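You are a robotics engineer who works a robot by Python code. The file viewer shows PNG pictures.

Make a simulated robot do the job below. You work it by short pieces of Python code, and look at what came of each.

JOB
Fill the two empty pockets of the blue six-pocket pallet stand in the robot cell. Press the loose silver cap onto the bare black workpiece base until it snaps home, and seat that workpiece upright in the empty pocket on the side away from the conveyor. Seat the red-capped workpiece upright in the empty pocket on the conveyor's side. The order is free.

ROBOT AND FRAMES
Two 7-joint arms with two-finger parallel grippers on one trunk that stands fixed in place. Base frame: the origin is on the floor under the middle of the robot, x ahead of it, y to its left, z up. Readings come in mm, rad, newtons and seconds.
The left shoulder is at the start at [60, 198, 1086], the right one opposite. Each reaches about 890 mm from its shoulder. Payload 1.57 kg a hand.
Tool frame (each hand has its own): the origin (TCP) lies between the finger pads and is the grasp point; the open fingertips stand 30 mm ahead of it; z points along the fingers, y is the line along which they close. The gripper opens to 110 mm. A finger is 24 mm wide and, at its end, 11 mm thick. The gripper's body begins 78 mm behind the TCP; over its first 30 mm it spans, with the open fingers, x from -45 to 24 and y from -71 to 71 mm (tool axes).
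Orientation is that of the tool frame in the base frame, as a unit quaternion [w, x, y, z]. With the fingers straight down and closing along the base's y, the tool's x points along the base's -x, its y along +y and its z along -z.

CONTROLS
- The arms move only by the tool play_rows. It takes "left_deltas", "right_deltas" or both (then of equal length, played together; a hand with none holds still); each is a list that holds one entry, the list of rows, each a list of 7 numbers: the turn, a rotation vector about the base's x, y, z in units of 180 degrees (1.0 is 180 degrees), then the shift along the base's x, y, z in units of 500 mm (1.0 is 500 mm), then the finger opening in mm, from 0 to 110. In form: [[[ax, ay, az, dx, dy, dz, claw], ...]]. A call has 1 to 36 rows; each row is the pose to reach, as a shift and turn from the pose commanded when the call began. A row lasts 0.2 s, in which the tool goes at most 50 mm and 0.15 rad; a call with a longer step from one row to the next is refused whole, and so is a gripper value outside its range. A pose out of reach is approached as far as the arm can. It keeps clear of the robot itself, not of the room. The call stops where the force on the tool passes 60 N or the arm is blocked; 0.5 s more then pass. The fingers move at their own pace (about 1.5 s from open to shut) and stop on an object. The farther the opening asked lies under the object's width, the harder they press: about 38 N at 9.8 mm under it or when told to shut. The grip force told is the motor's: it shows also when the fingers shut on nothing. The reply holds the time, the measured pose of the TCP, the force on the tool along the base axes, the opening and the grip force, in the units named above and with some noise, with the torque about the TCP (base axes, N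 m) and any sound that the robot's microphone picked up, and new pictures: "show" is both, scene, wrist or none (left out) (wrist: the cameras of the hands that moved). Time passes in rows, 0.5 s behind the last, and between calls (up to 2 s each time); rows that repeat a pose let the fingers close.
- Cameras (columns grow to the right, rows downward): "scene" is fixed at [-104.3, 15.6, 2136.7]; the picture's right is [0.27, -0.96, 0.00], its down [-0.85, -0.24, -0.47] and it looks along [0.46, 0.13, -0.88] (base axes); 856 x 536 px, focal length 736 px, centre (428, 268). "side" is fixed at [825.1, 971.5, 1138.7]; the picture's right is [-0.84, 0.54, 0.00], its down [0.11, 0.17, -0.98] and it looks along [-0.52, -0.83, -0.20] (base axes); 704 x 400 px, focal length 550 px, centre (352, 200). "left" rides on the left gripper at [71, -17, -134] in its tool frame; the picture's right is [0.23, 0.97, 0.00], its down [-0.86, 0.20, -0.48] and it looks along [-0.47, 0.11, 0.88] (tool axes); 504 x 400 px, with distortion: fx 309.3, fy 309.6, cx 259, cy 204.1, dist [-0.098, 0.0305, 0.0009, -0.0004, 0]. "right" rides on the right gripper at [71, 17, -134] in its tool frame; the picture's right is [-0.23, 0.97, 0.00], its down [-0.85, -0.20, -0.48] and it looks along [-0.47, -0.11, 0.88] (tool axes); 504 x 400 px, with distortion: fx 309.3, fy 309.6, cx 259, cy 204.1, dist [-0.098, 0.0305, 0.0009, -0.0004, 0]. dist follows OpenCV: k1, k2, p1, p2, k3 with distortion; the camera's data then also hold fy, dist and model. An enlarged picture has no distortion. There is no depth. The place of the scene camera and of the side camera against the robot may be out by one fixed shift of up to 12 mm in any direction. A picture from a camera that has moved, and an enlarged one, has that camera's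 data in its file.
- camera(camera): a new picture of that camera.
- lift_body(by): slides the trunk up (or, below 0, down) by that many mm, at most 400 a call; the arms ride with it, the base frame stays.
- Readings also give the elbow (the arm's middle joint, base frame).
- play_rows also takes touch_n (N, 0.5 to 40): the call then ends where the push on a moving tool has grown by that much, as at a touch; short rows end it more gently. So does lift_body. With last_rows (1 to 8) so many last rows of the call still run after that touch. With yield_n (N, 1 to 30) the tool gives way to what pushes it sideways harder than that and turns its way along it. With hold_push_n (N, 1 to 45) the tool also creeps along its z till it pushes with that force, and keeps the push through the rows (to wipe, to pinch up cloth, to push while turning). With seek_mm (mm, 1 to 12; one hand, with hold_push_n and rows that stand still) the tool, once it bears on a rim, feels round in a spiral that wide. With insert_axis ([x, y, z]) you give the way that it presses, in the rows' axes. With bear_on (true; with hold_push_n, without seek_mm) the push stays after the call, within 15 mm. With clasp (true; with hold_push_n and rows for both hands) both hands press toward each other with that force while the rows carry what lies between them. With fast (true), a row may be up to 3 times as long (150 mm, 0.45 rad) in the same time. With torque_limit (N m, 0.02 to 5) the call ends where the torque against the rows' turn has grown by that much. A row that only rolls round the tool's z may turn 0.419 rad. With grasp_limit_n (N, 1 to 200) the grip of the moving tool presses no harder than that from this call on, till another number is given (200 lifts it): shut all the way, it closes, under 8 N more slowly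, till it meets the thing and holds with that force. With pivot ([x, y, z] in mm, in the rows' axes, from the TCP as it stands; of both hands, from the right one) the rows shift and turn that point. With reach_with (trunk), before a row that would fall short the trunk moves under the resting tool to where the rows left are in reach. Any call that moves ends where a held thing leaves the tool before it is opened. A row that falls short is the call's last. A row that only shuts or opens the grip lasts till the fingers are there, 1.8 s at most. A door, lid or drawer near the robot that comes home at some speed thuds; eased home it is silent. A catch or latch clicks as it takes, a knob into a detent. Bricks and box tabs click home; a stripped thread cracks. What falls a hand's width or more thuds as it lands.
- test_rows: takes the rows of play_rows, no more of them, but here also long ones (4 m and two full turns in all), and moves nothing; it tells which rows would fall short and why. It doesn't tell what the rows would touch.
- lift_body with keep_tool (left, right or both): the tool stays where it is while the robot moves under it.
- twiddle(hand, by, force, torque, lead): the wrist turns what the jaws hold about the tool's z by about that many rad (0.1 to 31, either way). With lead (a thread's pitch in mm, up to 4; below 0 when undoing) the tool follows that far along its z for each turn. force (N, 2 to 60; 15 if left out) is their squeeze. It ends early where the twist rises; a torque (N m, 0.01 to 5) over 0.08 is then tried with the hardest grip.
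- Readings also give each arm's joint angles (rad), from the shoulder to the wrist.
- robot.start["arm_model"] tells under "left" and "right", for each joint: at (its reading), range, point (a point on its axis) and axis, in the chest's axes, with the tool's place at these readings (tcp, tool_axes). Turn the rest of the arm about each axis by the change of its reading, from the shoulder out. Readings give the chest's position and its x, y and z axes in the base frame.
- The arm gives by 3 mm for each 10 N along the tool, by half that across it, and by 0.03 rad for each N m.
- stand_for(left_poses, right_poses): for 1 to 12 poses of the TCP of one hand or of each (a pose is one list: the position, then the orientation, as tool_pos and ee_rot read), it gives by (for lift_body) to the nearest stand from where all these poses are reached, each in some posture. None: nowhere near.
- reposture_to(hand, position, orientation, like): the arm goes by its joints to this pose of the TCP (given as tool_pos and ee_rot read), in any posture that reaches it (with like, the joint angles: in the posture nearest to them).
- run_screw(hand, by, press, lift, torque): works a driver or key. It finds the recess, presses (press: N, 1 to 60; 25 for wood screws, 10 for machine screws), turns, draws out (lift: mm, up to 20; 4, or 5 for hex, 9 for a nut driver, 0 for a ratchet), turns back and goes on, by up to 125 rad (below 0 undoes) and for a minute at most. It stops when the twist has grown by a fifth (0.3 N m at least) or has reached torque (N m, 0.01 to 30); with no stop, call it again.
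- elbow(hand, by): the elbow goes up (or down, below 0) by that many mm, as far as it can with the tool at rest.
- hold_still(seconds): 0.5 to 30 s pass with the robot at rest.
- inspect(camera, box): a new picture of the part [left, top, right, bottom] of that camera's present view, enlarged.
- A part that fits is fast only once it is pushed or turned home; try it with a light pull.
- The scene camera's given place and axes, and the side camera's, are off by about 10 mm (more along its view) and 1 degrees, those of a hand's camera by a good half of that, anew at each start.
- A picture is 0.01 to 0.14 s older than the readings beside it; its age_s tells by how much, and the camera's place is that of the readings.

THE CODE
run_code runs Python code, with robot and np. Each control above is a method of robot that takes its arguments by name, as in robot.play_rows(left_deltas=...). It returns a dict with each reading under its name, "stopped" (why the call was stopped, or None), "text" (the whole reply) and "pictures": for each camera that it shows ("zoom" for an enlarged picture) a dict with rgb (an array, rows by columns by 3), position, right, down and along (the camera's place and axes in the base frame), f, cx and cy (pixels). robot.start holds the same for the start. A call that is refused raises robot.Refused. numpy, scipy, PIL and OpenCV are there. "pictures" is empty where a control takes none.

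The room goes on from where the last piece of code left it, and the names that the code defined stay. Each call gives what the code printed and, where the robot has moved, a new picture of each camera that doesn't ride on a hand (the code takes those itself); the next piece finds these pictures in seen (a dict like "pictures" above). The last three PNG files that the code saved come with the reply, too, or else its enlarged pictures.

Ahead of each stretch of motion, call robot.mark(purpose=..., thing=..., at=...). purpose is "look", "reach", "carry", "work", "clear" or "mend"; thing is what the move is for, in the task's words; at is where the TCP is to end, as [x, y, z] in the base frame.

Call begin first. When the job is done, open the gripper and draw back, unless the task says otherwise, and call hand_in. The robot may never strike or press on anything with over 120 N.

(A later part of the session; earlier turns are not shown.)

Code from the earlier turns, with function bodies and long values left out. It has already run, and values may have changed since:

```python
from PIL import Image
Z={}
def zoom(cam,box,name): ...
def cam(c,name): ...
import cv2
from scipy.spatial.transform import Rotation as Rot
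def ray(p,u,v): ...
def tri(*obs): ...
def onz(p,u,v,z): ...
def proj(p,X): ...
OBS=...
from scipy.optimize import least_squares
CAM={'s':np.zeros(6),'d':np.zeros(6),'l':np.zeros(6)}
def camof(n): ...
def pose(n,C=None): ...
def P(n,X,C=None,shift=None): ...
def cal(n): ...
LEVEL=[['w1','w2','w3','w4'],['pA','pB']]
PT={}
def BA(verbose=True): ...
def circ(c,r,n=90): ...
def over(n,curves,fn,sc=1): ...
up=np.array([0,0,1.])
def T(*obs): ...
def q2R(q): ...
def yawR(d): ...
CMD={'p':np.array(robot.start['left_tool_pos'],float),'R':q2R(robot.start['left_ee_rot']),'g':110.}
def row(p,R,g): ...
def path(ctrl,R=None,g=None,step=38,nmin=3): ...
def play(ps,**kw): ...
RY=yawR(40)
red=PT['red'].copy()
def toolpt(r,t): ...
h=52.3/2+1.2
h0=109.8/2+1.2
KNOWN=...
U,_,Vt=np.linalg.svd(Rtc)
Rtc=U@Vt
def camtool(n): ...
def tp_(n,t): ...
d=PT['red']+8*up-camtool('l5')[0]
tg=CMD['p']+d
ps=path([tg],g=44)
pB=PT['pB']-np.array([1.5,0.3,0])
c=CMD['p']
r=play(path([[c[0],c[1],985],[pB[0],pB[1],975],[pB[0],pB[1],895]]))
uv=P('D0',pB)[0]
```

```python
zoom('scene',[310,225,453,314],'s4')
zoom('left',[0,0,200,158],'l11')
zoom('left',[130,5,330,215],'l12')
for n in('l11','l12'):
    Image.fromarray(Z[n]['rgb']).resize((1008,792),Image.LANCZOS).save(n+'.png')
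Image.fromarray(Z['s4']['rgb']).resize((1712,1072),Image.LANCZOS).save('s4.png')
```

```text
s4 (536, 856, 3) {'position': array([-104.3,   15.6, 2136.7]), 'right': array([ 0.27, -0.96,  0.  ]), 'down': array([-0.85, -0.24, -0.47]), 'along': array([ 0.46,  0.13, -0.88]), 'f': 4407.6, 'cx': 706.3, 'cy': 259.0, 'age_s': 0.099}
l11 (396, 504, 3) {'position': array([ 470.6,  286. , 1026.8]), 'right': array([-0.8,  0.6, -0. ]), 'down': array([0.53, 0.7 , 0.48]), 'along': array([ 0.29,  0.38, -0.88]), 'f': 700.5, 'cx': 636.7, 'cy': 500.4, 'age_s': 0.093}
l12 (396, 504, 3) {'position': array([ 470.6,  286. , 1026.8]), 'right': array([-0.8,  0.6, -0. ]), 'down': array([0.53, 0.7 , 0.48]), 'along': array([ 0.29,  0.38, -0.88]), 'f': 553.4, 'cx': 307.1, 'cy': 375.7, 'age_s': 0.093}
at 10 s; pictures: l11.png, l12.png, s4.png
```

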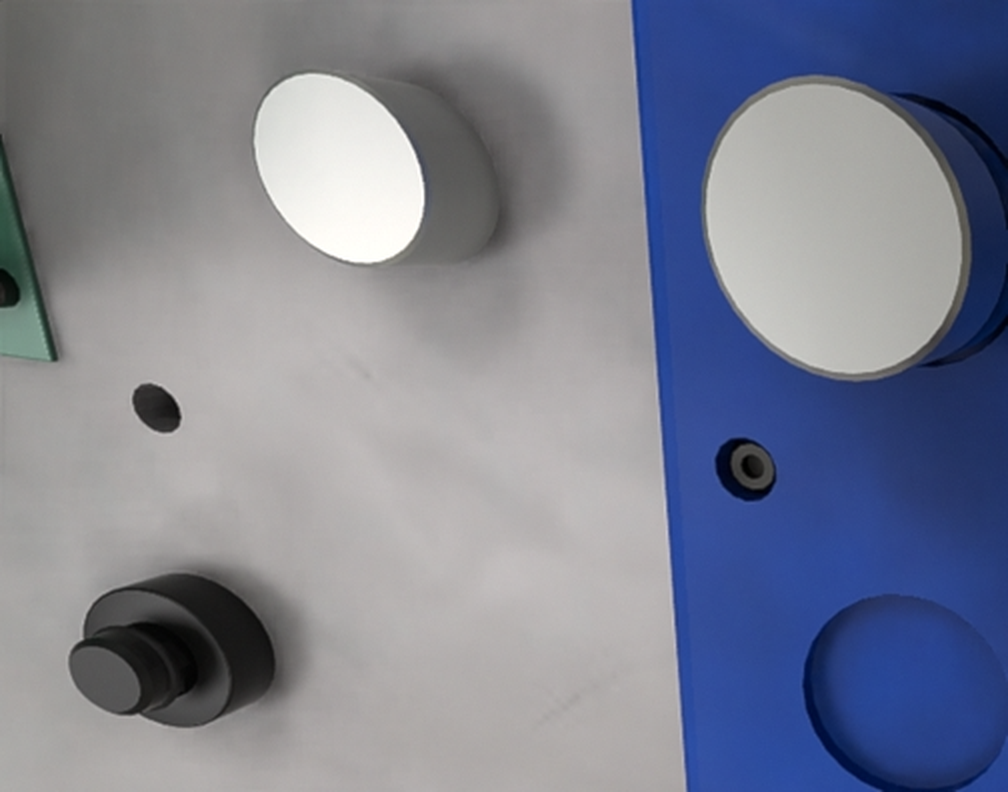

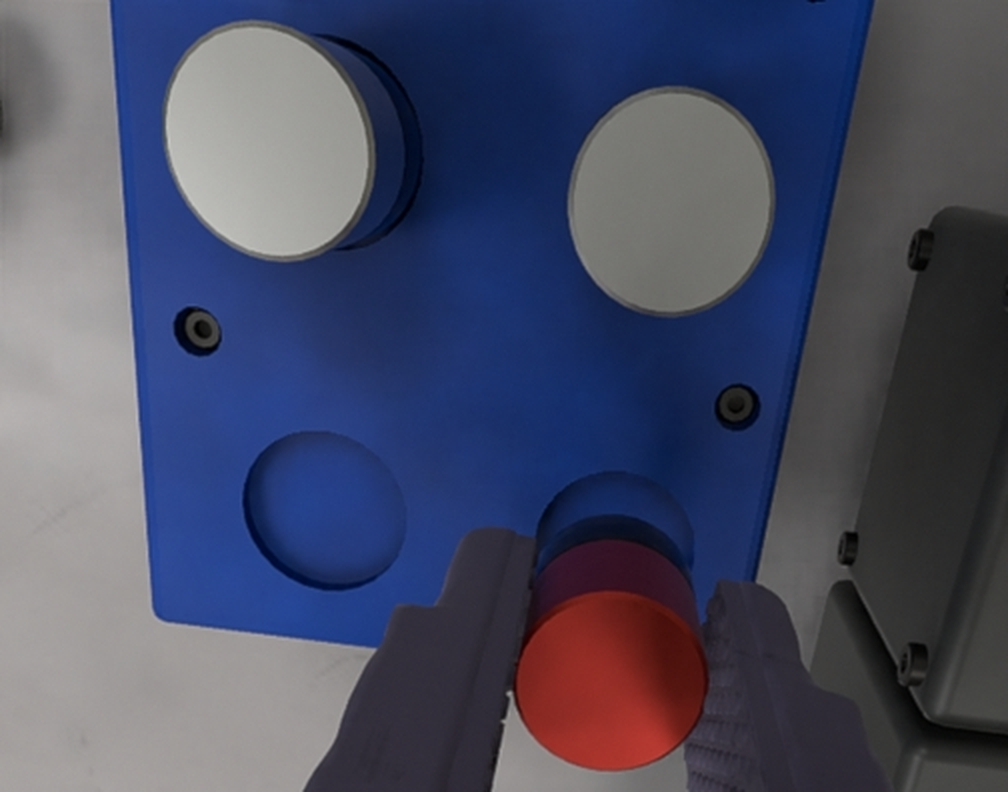

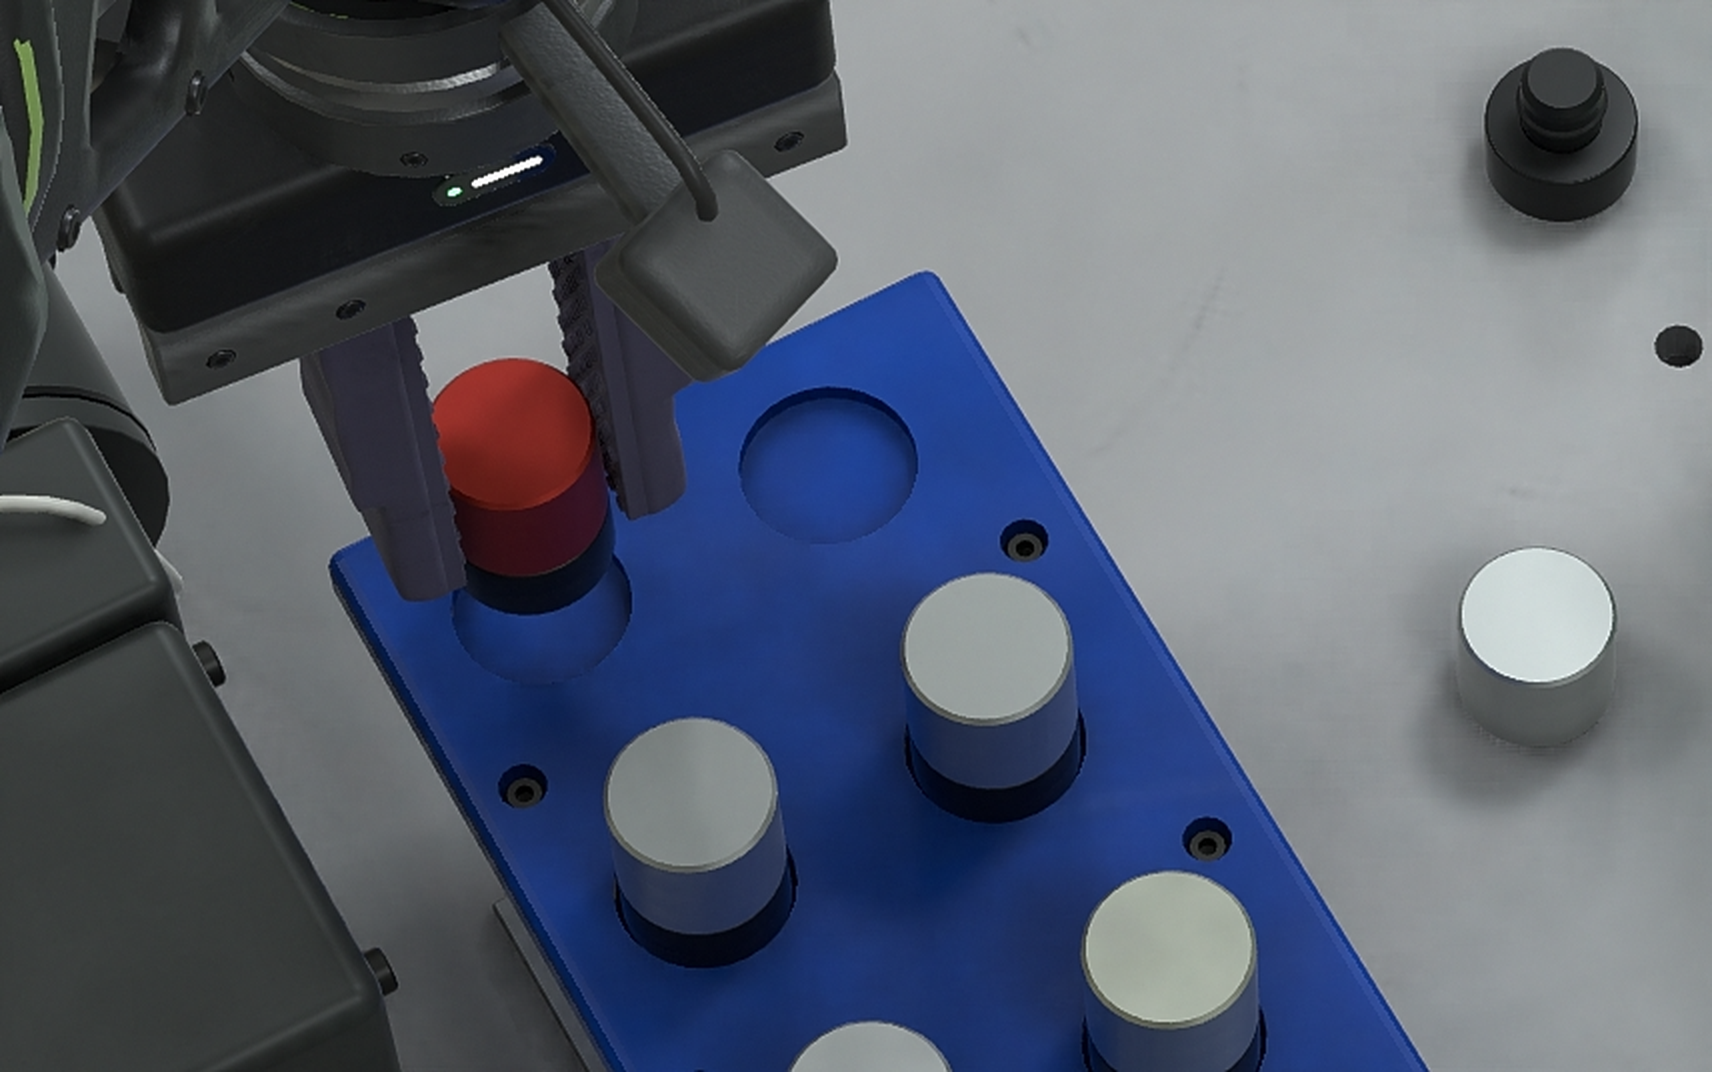

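```python
RAD={'cap':13.2,'peg':6.5,'pA':15,'pB':15,'w1':13.2,'w2':13.2,'w3':13.2,'w4':13.2,'red':13.2,'redh':13.2}
def add(k,*o): OBS.setdefault(k,[]).extend(o)
add('cap',('l11',170,83.75),('s4',769,307.25));add('hole',('l11',78.25,204),('s4',839.25,173));add('peg',('l11',52.75,338),('s4',781,39))
add('w1',('l12',134,70.5),('s4',493.5,323.5));add('w2',('l12',335.75,101),('s4',345.5,396))
add('pA',('l12',162.75,255.5),('s4',414.25,232.5),('d11',131.5,288));add('pB',('s4',271,302.5),('d11',351,313))
add('hA',('l12',99,165.5),('s4',512,270.5),('d11',93.5,233.5));add('hB',('l12',368.5,203.5),('s4',261.5,393),('d11',461,272))
add('redh',('l12',305.75,341.5),('s4',256,215.5),('d11',346,68.5))
for k in('c1','c2','c3'): OBS.pop(k,None)
LEVEL[1]+=['hA','hB']
A16=np.linspace(0,2*np.pi,48,endpoint=False);RING=np.stack([np.cos(A16),np.sin(A16),0*A16],1)
SH={}
def pk(n): return tuple(np.round(Z[n]['position'],1)) if camof(n)=='l' else None
def PC(n,k,X,C=None,S=None):
    S=SH if S is None else S
    sh=S.get(pk(n))
    if k in RAD and camof(n)=='l':
        u=P(n,X+RAD[k]*RING,C,sh); return (u.max(0)+u.min(0))/2
    return P(n,X,C,sh)[0]
def BA(show=None):
    names=list(OBS); X0=np.array([PT[k] if k in PT else T(*OBS[k])[0] for k in names])
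    cs=list(CAM); ks=sorted({pk(n) for o in OBS.values() for n,_,_ in o if camof(n)=='l'}); m=18+6*len(ks)
    def un(x): return {c:x[6*i:6*i+6] for i,c in enumerate(cs)}, dict(zip(ks,x[18:m].reshape(-1,6))), dict(zip(names,x[m:].reshape(-1,3)))
    def res(x):
        C,S,X=un(x); r=[]
        for c in cs:
            s=0.55 if c=='l' else 1
            r+=list(C[c][:3]/(0.012*s))+list(C[c][3:]/(8*s))
        for k in ks: r+=list(S[k][:3]/0.002)+list(S[k][3:]/0.7)
        for k in names:
            for n,u,v in OBS[k]:
                r+=list((PC(n,k,X[k],C,S)-[u,v])/0.8)
        for n,u,v,Xk in KNOWN:
            dist=np.linalg.norm(np.array(Xk)-Z[n]['position'])
            r+=list((P(n,Xk,C)[0]-[u,v])/((0.4 if camof(n)=='l' else 1.2)*Z[n]['f']/dist))
        for g in LEVEL:
            z=np.array([X[k][2] for k in g]); r+=list((z-z.mean())/0.1)
        return np.array(r)
    s=least_squares(res,np.r_[np.concatenate([CAM[c] for c in cs]),np.concatenate([SH.get(k,np.zeros(6)) for k in ks]),X0.ravel()],x_scale='jac',loss='soft_l1',f_scale=2,max_nfev=12,diff_step=None)
    C,S,X=un(s.x); CAM.update(C); PT.update(X); SH.update(S)
    print('cost',s.cost,len(s.fun)-len(s.x))
    for c in cs: print(c,np.degrees(CAM[c][:3]),CAM[c][3:])
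    for k in ks: print(np.array(k),np.degrees(S[k][:3]),S[k][3:])
    for k in names:
        if show is None or k in show: print(k,X[k],' '.join('%s%s'%(n,np.round(PC(n,k,X[k])-[u,v],1)) for n,u,v in OBS[k]))
BA()
def over(n,curves,fn,sc=2,gam=1):
    im=cv2.resize((255*(Z[n]['rgb']/255.)**gam).astype(np.uint8),None,fx=sc,fy=sc,interpolation=cv2.INTER_CUBIC).copy()
    for c in curves:
        for u,v in P(n,c,None,SH.get(pk(n)))*sc:
            cv2.circle(im,(int(round((u-.5)*16)),int(round((v-.5)*16))),12,(0,255,0),-1,cv2.LINE_AA,4)
    Image.fromarray(im).save(fn)
def wp(t): return [circ(t-h*up,rr,40) for h,rr in[(0.8,14),(23.5,14),(37.5,14)]]
for i,n in enumerate(('l10','d11','s4')): over(n,wp(PT['redh'])+[circ(PT['pB'],15,40)],'o%d.png'%i,2,0.7)
print(PT['pB']-PT['redh'])
```

```text
cost 26.47800861486663 107
s [-0.06  0.02  0.13] [-4.66  4.02  1.87]
d [-0.2  -0.76 -0.61] [0.86 9.25 0.46]
l [-0.09 -0.58  0.38] [1.98 6.23 3.68]
[ 238.3  327.4 1178.4] [ 0.02 -0.06 -0.01] [ 0.22 -0.12 -0.58]
[ 296.3  550.6 1029.7] [-0.03 -0.    0.01] [0.21 0.3  0.12]
[ 298.2  550.5 1077.8] [-0.04  0.02  0.05] [0.06 0.56 0.4 ]
[ 470.6  286.  1026.8] [ 0.06  0.02 -0.  ] [-1.33 -0.9   0.39]
cap [588.09 190.74 763.31] s1[-0.3  1.3] d2[-0.7 -0.3] l11[-0.  0.] s4[-0.5  0.2]
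peg [692.92 214.25 767.16] s1[-0.  -0.7] d2[0.3 0.1] l11[-0.1  0.5] s4[0.4 0.5]
pA [551.73 305.58 826.6 ] s1[0.3 0.3] d1[0.1 0.7] l12[-0.2 -0.3] s4[-0.  -0.4] d11[0.2 0.2]
pB [513.53 344.   826.54] s1[0.1 1. ] d1[0.6 1. ] s4[-0.3 -0.7] d11[-0.3 -1. ]
w1 [508.99 263.28 860.9 ] s1[ 0.4 -0.2] d1[0.1 0.6] l12[ 0.  -0.3] s4[-0.3 -0.2]
w2 [471.1  301.53 860.9 ] s1[-0.2  0. ] d1[-0.7  0.1] l1[-0.1 -0.3] l12[ 0.3 -0.1] s4[ 0.1 -0.2]
w3 [465.06 219.48 860.89] s1[0.5 0.4] d1[0.4 0.1] l1[0.2 0.6]
w4 [427.06 257.86 860.88] s1[ 0.  -0.6] d1[ 0.  -0.4] l1[ 0.  -0.4]
red [341.68 609.2  888.17] s2[-0.4  0.4] d3[ 0.1 -0.1] l2[-0.2  0. ] l6[-0.2  0.1]
hole [660.35 183.33 739.36] s1[ 0.  -0.1] d2[0.2 0.1] l11[ 0.1 -0.1] s4[ 0.1 -0.3]
scr1 [662.82 154.72 745.05] s1[ 0.1 -0.1] d2[0.1 0. ]
scr2 [597.57  89.75 744.95] s1[-0.3  0.4] d2[-0.2 -0.1]
nut [401.72 235.7  746.44] s1[ 0. -0.] l1[ 0. -0.]
sc1 [262.98 605.82 863.65] s2[-0.1  0.9] d3[-0.2 -0.1] l5[0.2 0.3] l7[-0.1  0.6]
sc2 [247.52 590.13 863.39] s2[ 0.6 -0.9] d3[0.2 0.1] l5[ 0.4 -0.2] l7[ 0.1 -0.3]
sc3 [231.04 588.12 861.26] s2[0.3 0. ] d3[ 0. -0.] l5[0.2 0.2]
hA [546.54 269.49 826.58] l12[0. 0.] s4[ 0.2 -0.2] d11[0.2 0.1]
hB [480.34 336.24 826.57] l12[ 0.7 -0. ] s4[ 0.2 -0.1] d11[-0.3  0. ]
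redh [513.9  343.8  885.82] l12[-0.6 -0. ] s4[-0.5  0.2] d11[ 0.1 -0.1]
[ -0.37   0.2  -59.28]
at 10 s; pictures: o0.png, o1.png, o2.png
```

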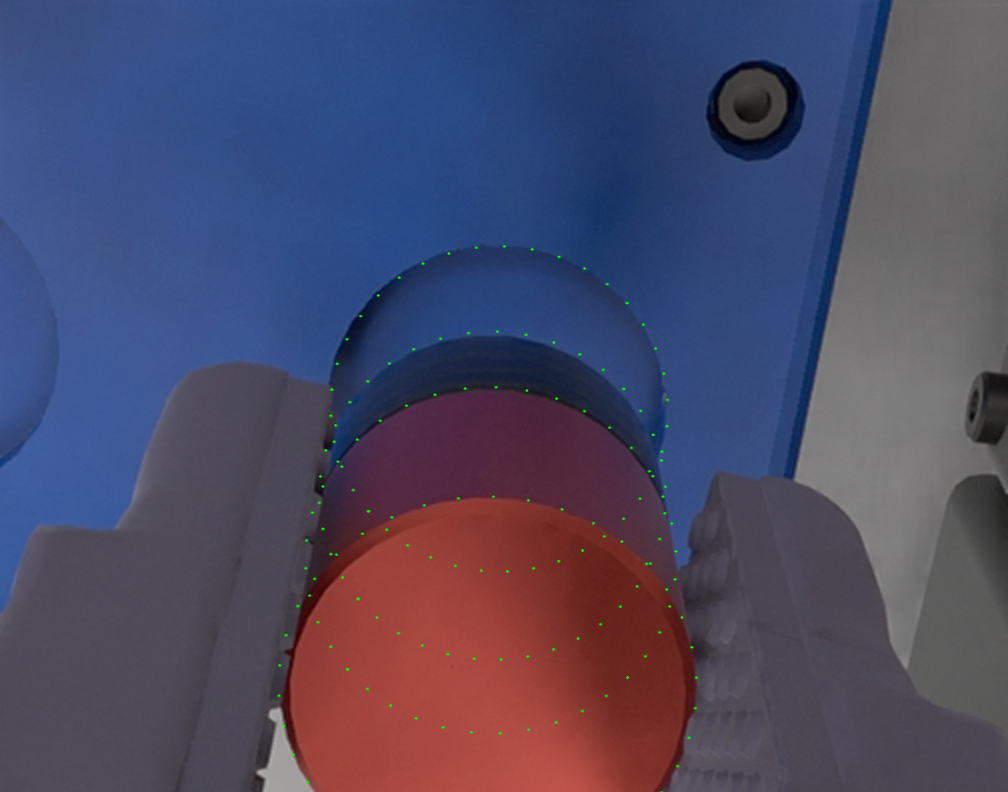

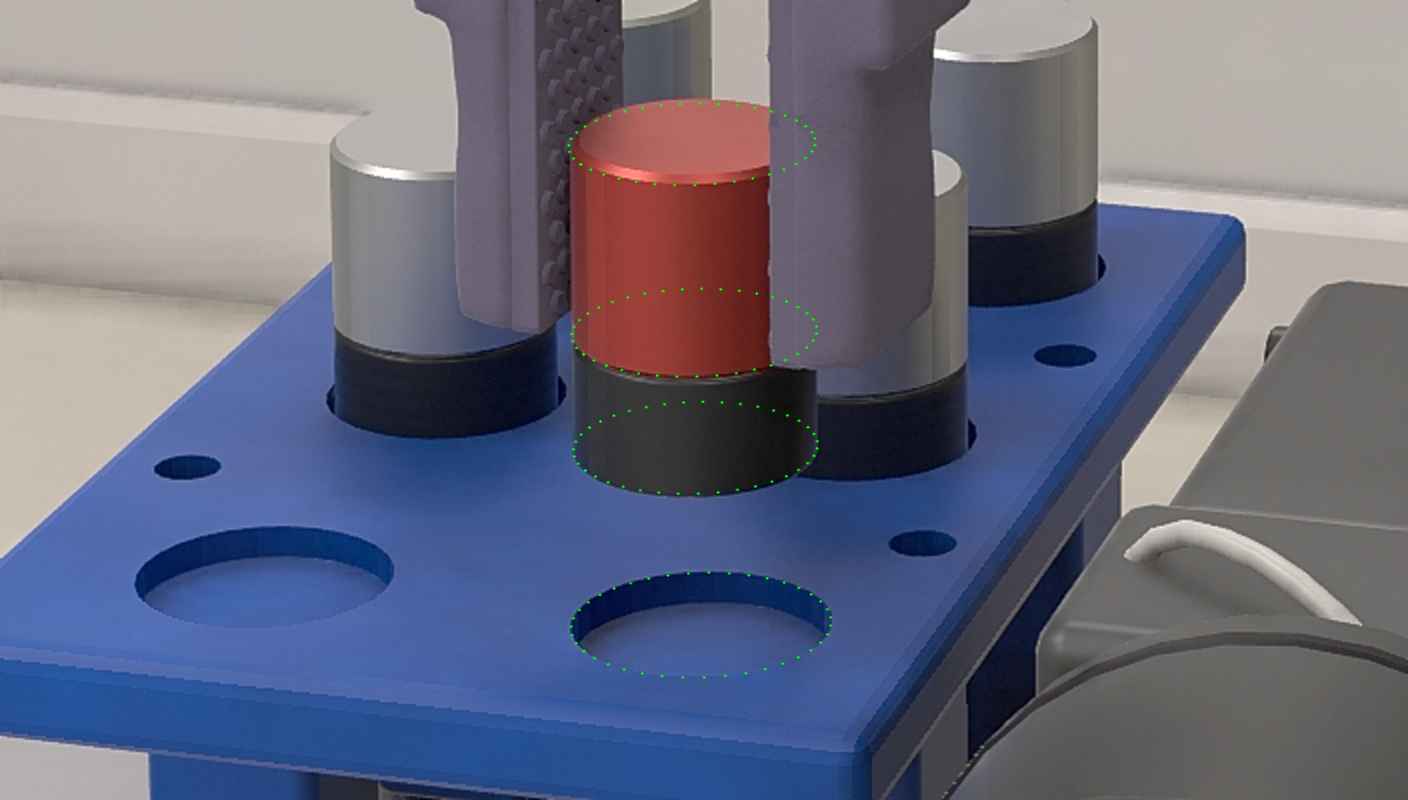

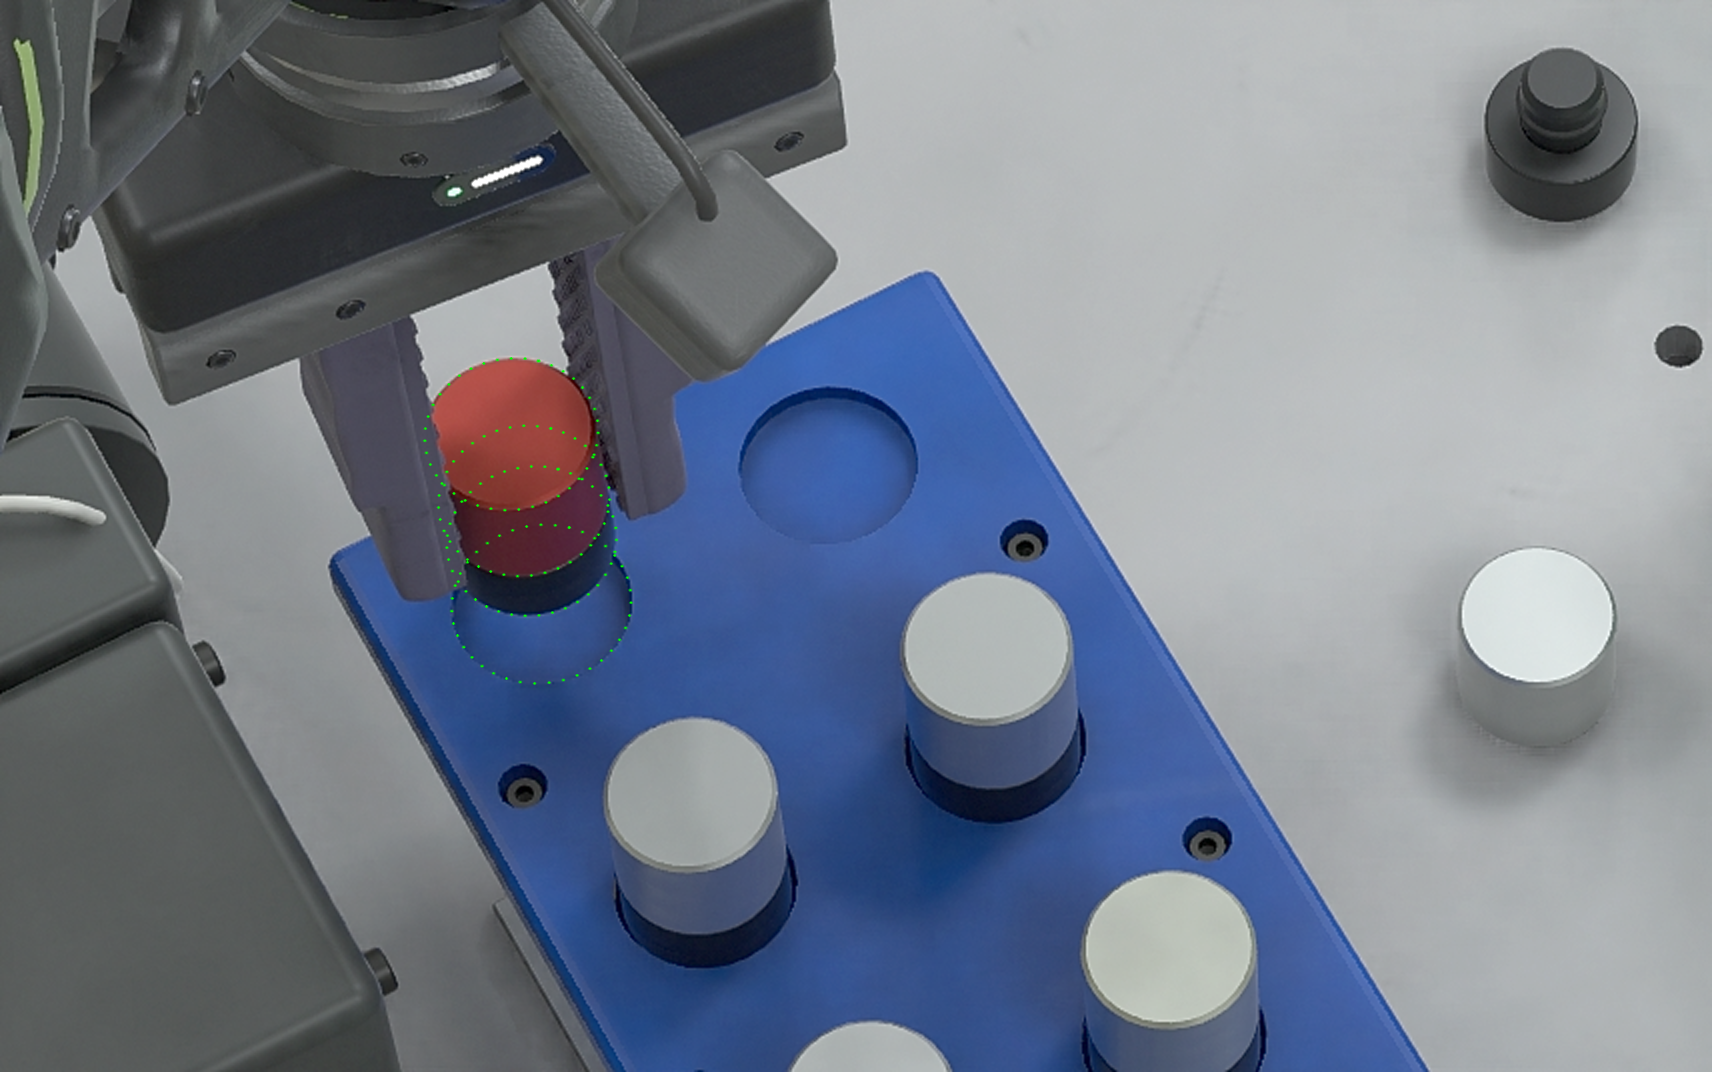

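```python
c=CMD['p'].copy(); o=np.array([-0.4,0.2,0])
ps=[(c+o*min(1,z/10)-z*up,RY,0) for z in(4,9,14,18,21,23,24.5,26,27)]
r=play(ps,touch_n=5)
zoom('left',[195,115,325,218],'l13')
zoom('side',[244,258,364,326],'d12')
zoom('scene',[310,225,453,314],'s5')
seat=np.r_[PT['pB'][:2],PT['w2'][2]]
for i,n in enumerate(('d12','s5')): over(n,wp(seat)[:2]+[circ(PT['pB'],15,40)],'o%d.png'%i,2,0.7)
```

```text
time: 11.9
left_tool_pos: [510.1, 343.7, 869.2]
left_ee_rot: [0.002, -0.342, 0.94, 0.0]
left_wrist_force: [0.2, 1.1, 1.8]
left_wrist_torque: [-0.01, 0.01, -0.02]
left_gripper_width: 26.7
left_grasp_force: 37.8
left_joint angles: [0.216, 0.501, -0.073, 1.733, -0.405, 0.848, 0.677]
left_elbow: [235.3, 326.3, 1310.9]
left joints allow a turn about the tool's z of: [4.014, -3.316]
trunk travel left (down, up): [-534.0, 56.0]
chest position: [0.8, -0.4, 1086.1]
stopped: None
l13 (396, 504, 3) {'position': array([ 468.7,  284.6, 1001.8]), 'right': array([-0.8,  0.6,  0. ]), 'down': array([0.53, 0.7 , 0.48]), 'along': array([ 0.29,  0.38, -0.88]), 'f': 1174.4, 'cx': 247.8, 'cy': 342.7, 'age_s': 0.084}
d12 (400, 704, 3) {'position': array([ 825.1,  971.5, 1138.7]), 'right': array([-0.84,  0.54,  0.  ]), 'down': array([ 0.11,  0.17, -0.98]), 'along': array([-0.52, -0.83, -0.2 ]), 'f': 3223.7, 'cx': 633.6, 'cy': -339.7, 'age_s': 0.092}
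s5 (536, 856, 3) {'position': array([-104.3,   15.6, 2136.7]), 'right': array([ 0.27, -0.96,  0.  ]), 'down': array([-0.85, -0.24, -0.47]), 'along': array([ 0.46,  0.13, -0.88]), 'f': 4407.6, 'cx': 706.3, 'cy': 259.0, 'age_s': 0.089}
at 12 s; pictures: scene, side, s5.png, o0.png, o1.png
```

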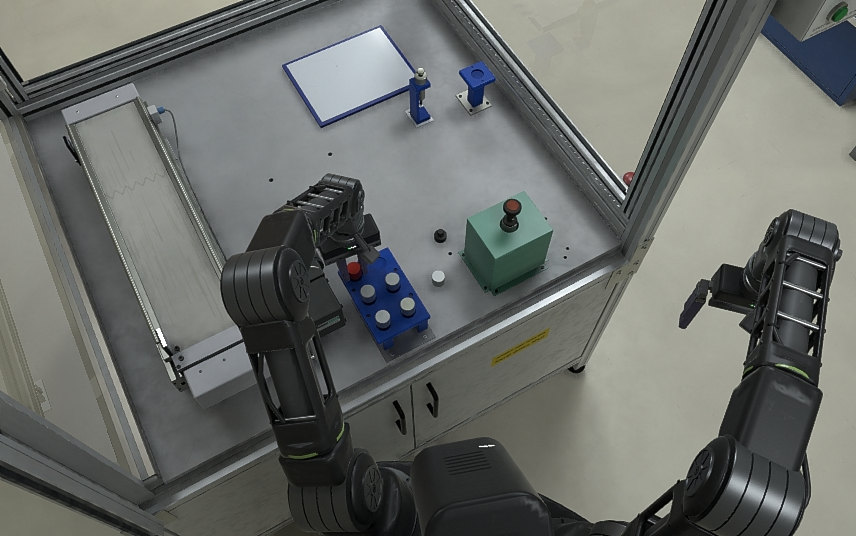

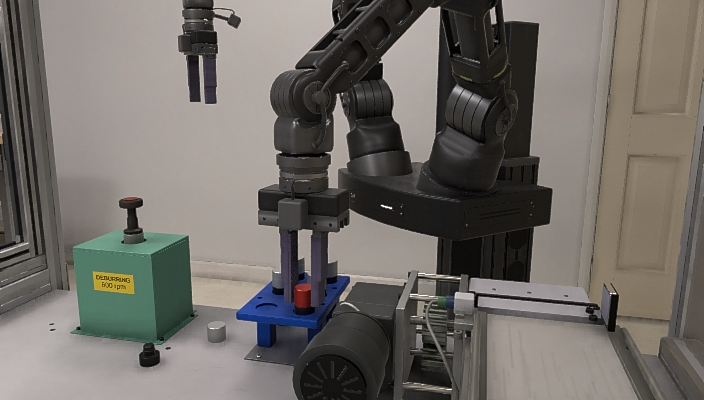

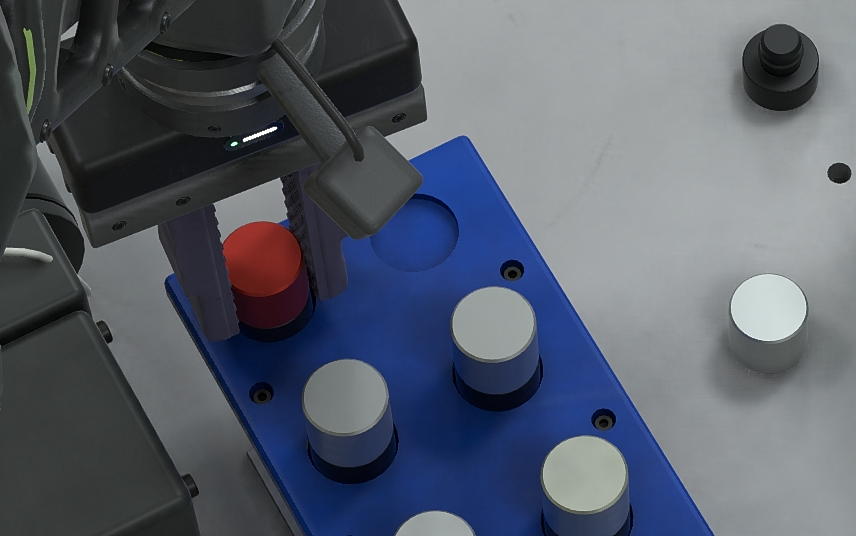

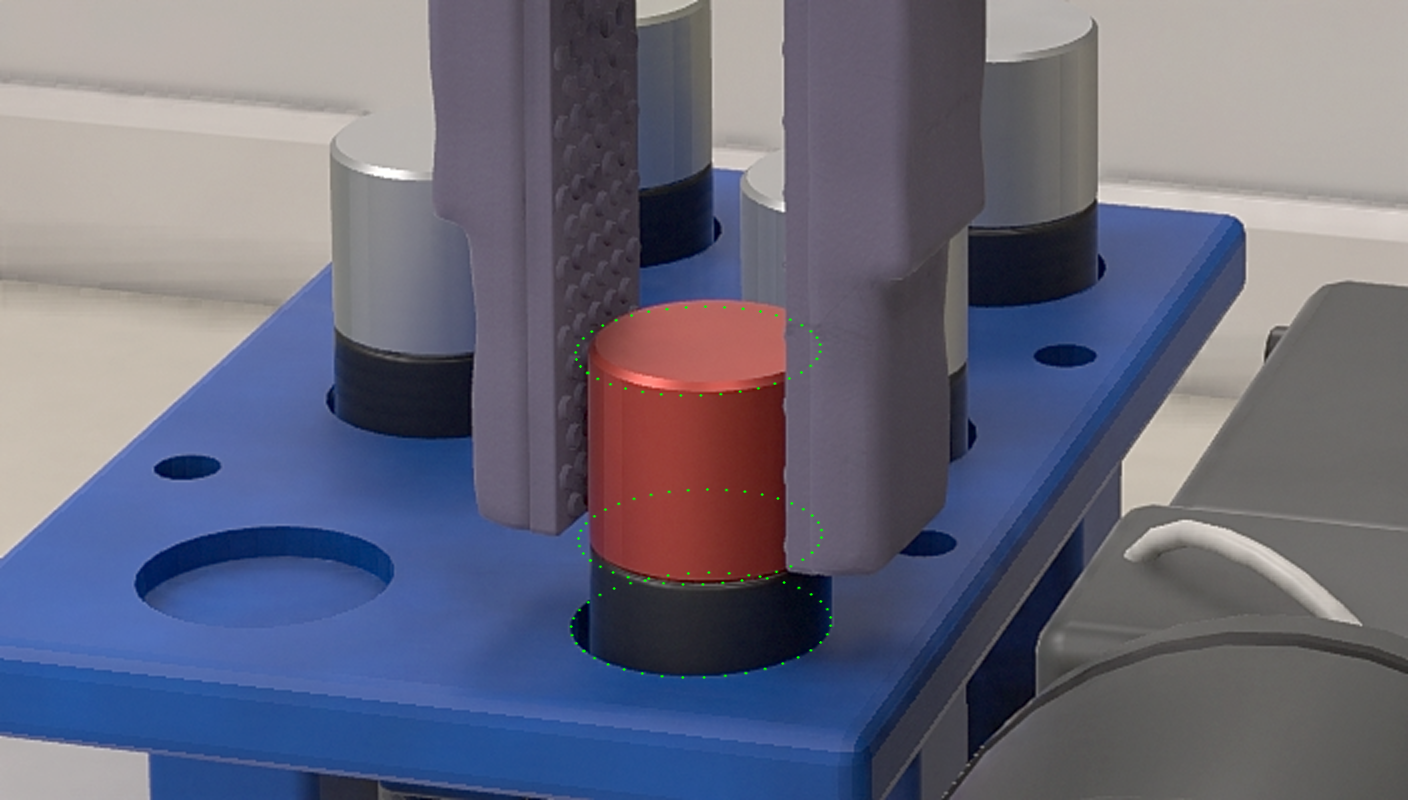

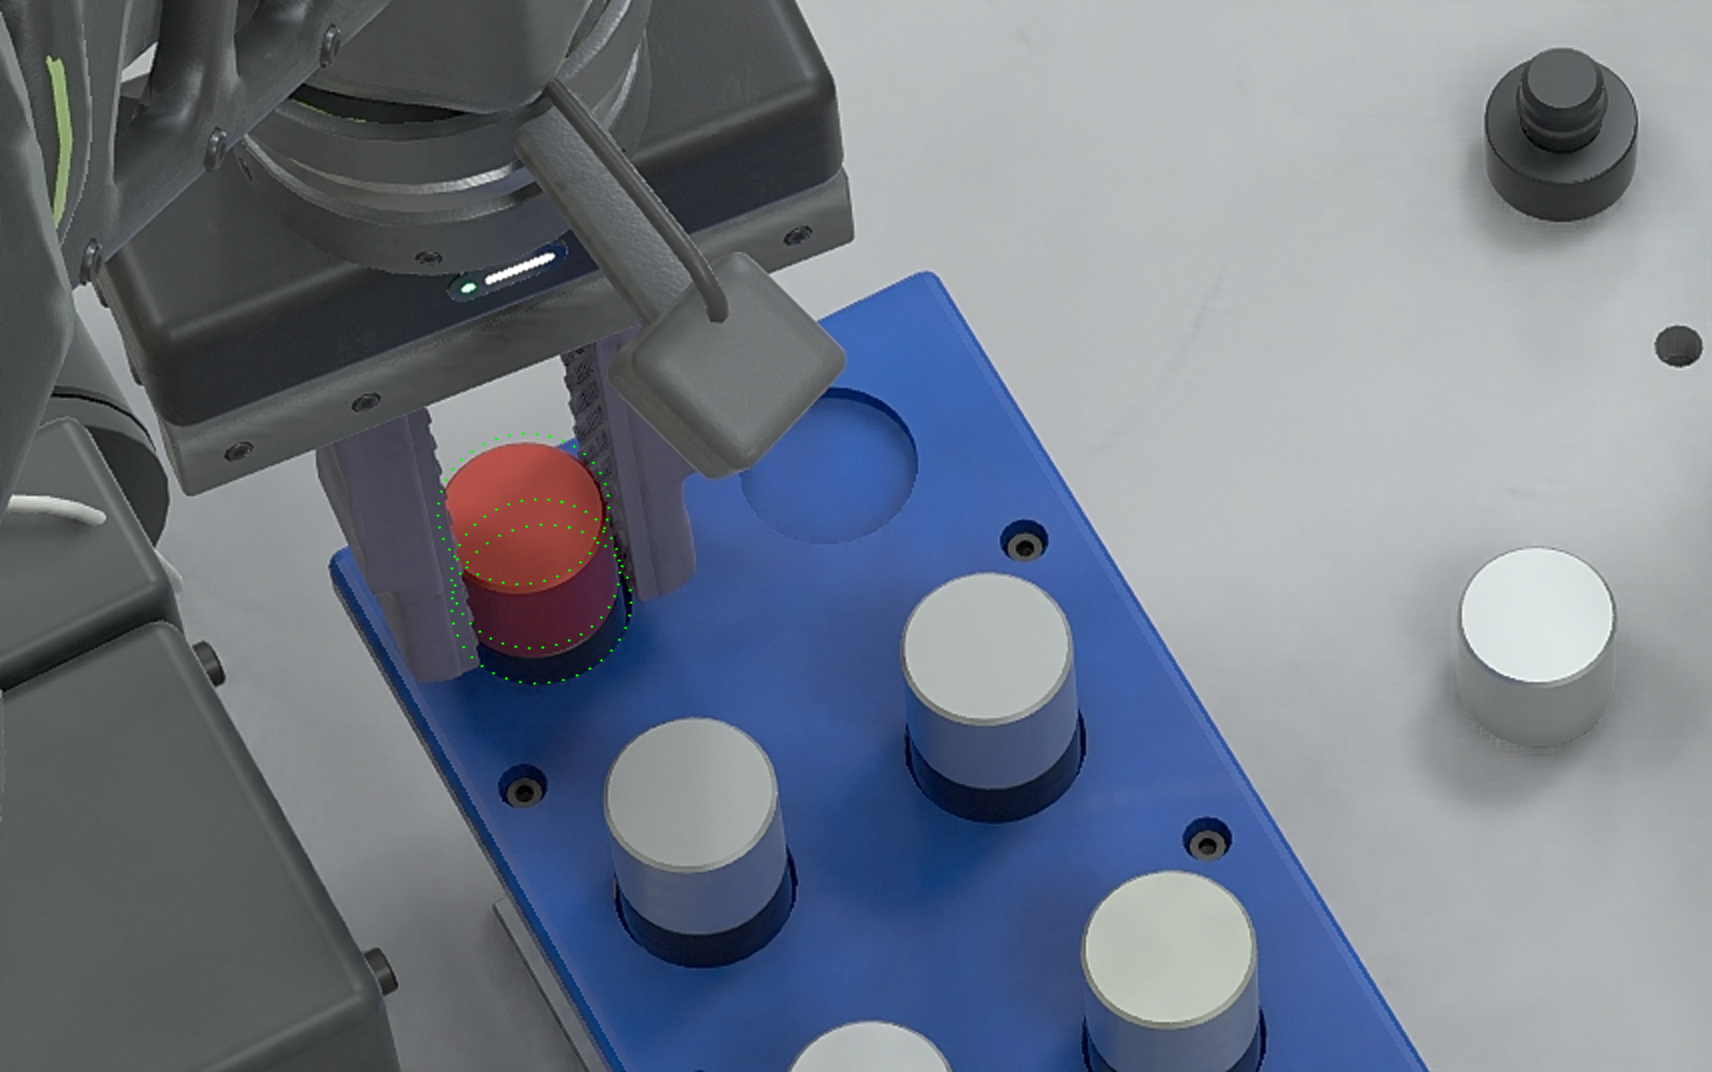

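```python
c=CMD['p'].copy()
robot.mark(purpose='clear',thing='red-capped workpiece',at=[float(c[0]),float(c[1]),float(c[2])])
r=play([(c,RY,44)])
cp=PT['cap']+np.array([-0.7,0.2,0])
robot.mark(purpose='reach',thing='loose silver cap',at=[float(cp[0]),float(cp[1]),775.])
ps=path([[c[0],c[1],900],[c[0],c[1],940],[cp[0],cp[1],940],[cp[0],cp[1],880],[cp[0],cp[1],812]])
print(np.array([p for p,_,_ in ps]))
r=play(ps)
cam('left','l14')
zoom('left',[195,100,325,203],'l15')
zoom('side',[130,240,350,365],'d13')
zoom('scene',[335,220,478,309],'s6')
print(camtool('l14')[0],CMD['p'])
```

```text
time: 12.7
left_tool_pos: [509.8, 343.9, 868.1]
left_ee_rot: [0.0, -0.342, 0.94, 0.0]
left_wrist_force: [-0.6, -0.7, -0.1]
left_mean force: [0.48, -0.06, 1.55]
left_wrist_torque: [0.01, -0.01, 0.0]
left_gripper_width: 43.7
left_grasp_force: 0.1
left_joint angles: [0.218, 0.504, -0.075, 1.733, -0.405, 0.845, 0.679]
left_elbow: [235.3, 326.3, 1310.9]
left joints allow a turn about the tool's z of: [4.014, -3.316]
trunk travel left (down, up): [-534.0, 56.0]
chest position: [0.8, -0.3, 1086.0]
stopped: None
[[511.54 342.99 872.95]
 [511.54 342.99 886.81]
 [511.54 342.99 908.09]
 [515.71 334.64 931.06]
 [529.44 307.11 938.04]
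 [544.88 276.16 939.92]
 [561.   243.85 939.18]
 [576.87 212.03 933.28]
 [587.38 190.96 910.98]
 [587.39 190.94 879.31]
 [587.39 190.94 852.09]
 [587.39 190.94 830.81]
 [587.39 190.94 816.95]
 [587.39 190.94 812.  ]]
time: 16.0
left_tool_pos: [587.2, 190.4, 811.5]
left_ee_rot: [0.0, -0.342, 0.94, 0.0]
left_wrist_force: [-0.1, 0.6, -0.5]
left_wrist_torque: [-0.01, 0.04, 0.0]
left_gripper_width: 43.7
left_grasp_force: 0.0
left_joint angles: [-0.03, 0.864, -0.051, 1.466, -0.417, 0.853, 0.977]
left_elbow: [316.5, 251.7, 1250.1]
left joints allow a turn about the tool's z of: [4.363, -2.793]
trunk travel left (down, up): [-534.0, 56.0]
chest position: [1.2, -0.8, 1086.0]
stopped: None
l14 {'position': array([544.4, 132.5, 944. ]), 'right': array([-0.8,  0.6,  0. ]), 'down': array([0.53, 0.7 , 0.48]), 'along': array([ 0.29,  0.38, -0.88]), 'f': 309.3, 'cx': 259.0, 'cy': 204.1, 'fy': 309.6, 'dist': array([-0.1 ,  0.03,  0.  , -0.  ,  0.  ]), 'model': 'radial', 'age_s': 0.081}
l15 (396, 504, 3) {'position': array([544.4, 132.5, 944. ]), 'right': array([-0.8,  0.6,  0. ]), 'down': array([0.53, 0.7 , 0.48]), 'along': array([ 0.29,  0.38, -0.88]), 'f': 1168.5, 'cx': 247.8, 'cy': 399.5, 'age_s': 0.081}
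d13 (400, 704, 3) {'position': array([ 825.1,  971.5, 1138.7]), 'right': array([-0.84,  0.54,  0.  ]), 'down': array([ 0.11,  0.17, -0.98]), 'along': array([-0.52, -0.83, -0.2 ]), 'f': 1758.4, 'cx': 710.4, 'cy': -128.0, 'age_s': 0.089}
s6 (536, 856, 3) {'position': array([-104.3,   15.6, 2136.7]), 'right': array([ 0.27, -0.96,  0.  ]), 'down': array([-0.85, -0.24, -0.47]), 'along': array([ 0.46,  0.13, -0.88]), 'f': 4407.6, 'cx': 556.7, 'cy': 289.0, 'age_s': 0.087}
[588.3  191.33 810.22] [587.39 190.94 812.  ]
at 16 s; pictures: scene, side, l15.png, d13.png, s6.png
```

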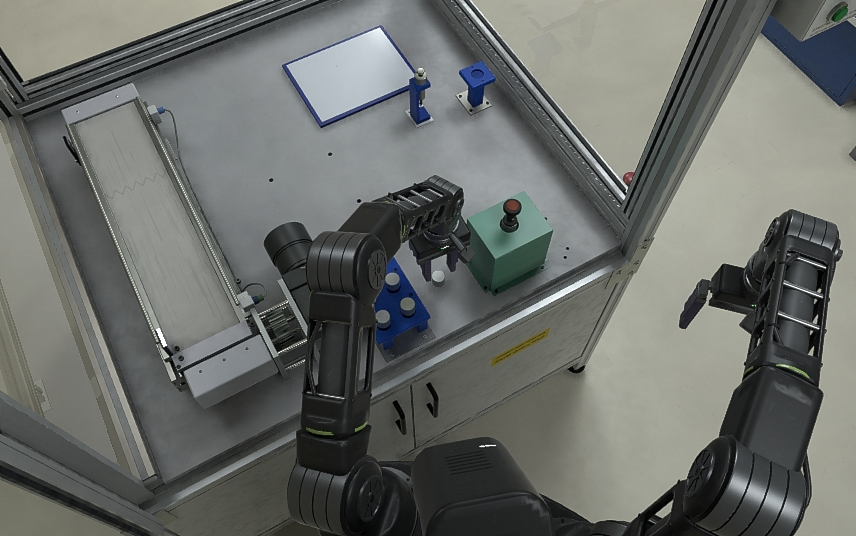

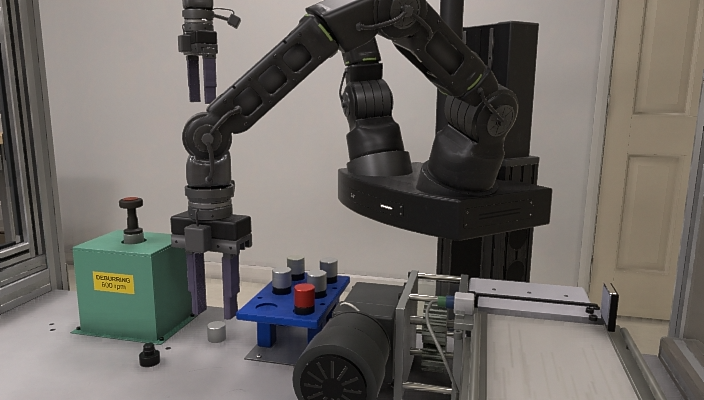

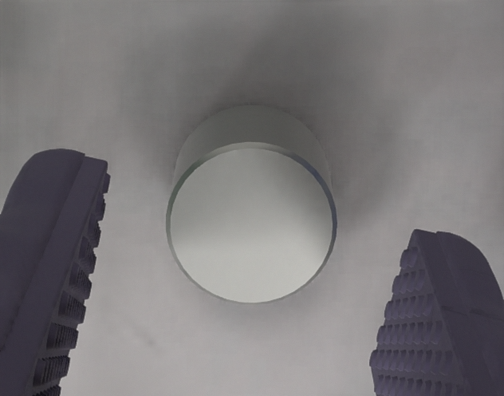

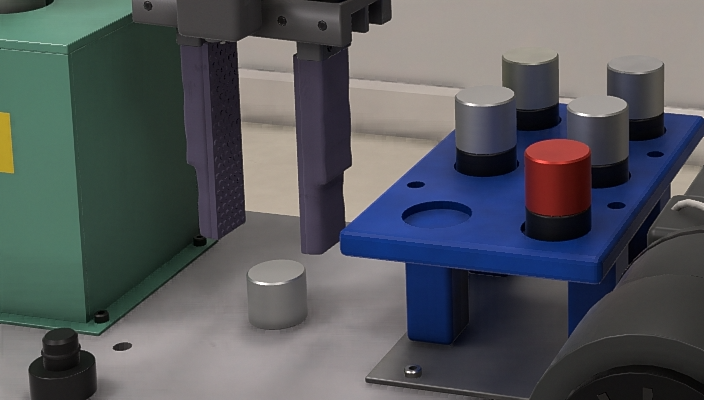

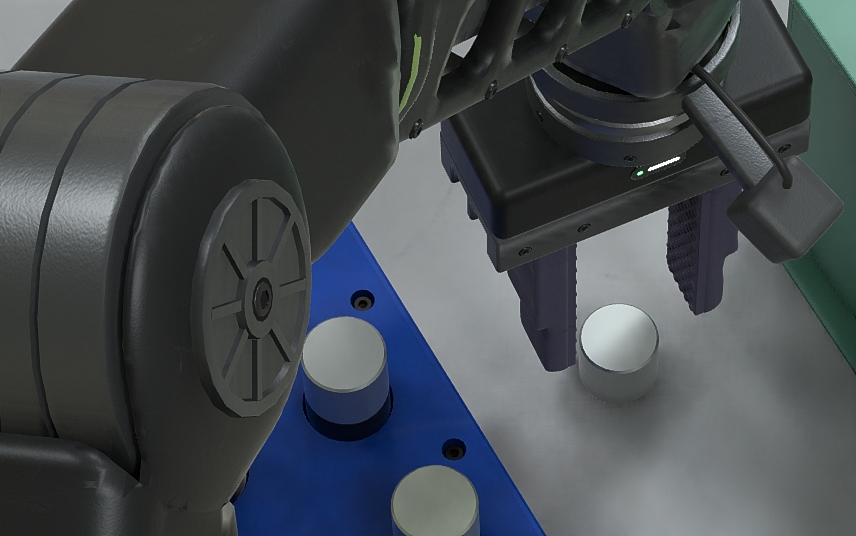

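```python
capc=onz(cal('l15'),251.5,226.5,PT['cap'][2]); d=capc+11*up-camtool('l14')[0]; print(capc,d)
assert np.linalg.norm(d[:2])<3
tg=CMD['p']+d
r=play(path([tg],g=40)+[(tg,RY,0)])
cam('left','l16')
zoom('left',[195,125,325,228],'l17')
zoom('side',[125,305,245,373],'d14')
print(camtool('l16')[0],CMD['p'])
```

```text
[588.22 192.17 763.31] [ -0.08   0.84 -35.91]
time: 17.7
left_tool_pos: [584.8, 189.9, 776.7]
left_ee_rot: [0.0, -0.342, 0.94, 0.001]
left_wrist_force: [-0.1, 0.9, 0.7]
left_wrist_torque: [-0.02, -0.03, 0.03]
left_gripper_width: 26.9
left_grasp_force: 37.9
left_joint angles: [-0.017, 0.932, -0.065, 1.456, -0.424, 0.792, 0.983]
left_elbow: [329.8, 249.6, 1234.5]
left joints allow a turn about the tool's z of: [4.363, -2.793]
trunk travel left (down, up): [-534.0, 56.0]
chest position: [1.2, -0.8, 1086.0]
stopped: None
l16 {'position': array([543.1, 130.5, 909.7]), 'right': array([-0.8,  0.6,  0. ]), 'down': array([0.53, 0.7 , 0.48]), 'along': array([ 0.29,  0.38, -0.88]), 'f': 309.3, 'cx': 259.0, 'cy': 204.1, 'fy': 309.6, 'dist': array([-0.1 ,  0.03,  0.  , -0.  ,  0.  ]), 'model': 'radial', 'age_s': 0.09}
l17 (396, 504, 3) {'position': array([543.1, 130.5, 909.7]), 'right': array([-0.8,  0.6,  0. ]), 'down': array([0.53, 0.7 , 0.48]), 'along': array([ 0.29,  0.38, -0.88]), 'f': 1177.5, 'cx': 248.0, 'cy': 304.2, 'age_s': 0.09}
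d14 (400, 704, 3) {'position': array([ 825.1,  971.5, 1138.7]), 'right': array([-0.84,  0.54,  0.  ]), 'down': array([ 0.11,  0.17, -0.98]), 'along': array([-0.52, -0.83, -0.2 ]), 'f': 3223.7, 'cx': 1331.7, 'cy': -615.5, 'age_s': 0.098}
[586.79 189.31 775.84] [587.31 191.78 776.09]
at 18 s; pictures: scene, side, l16.png, l17.png, d14.png
```

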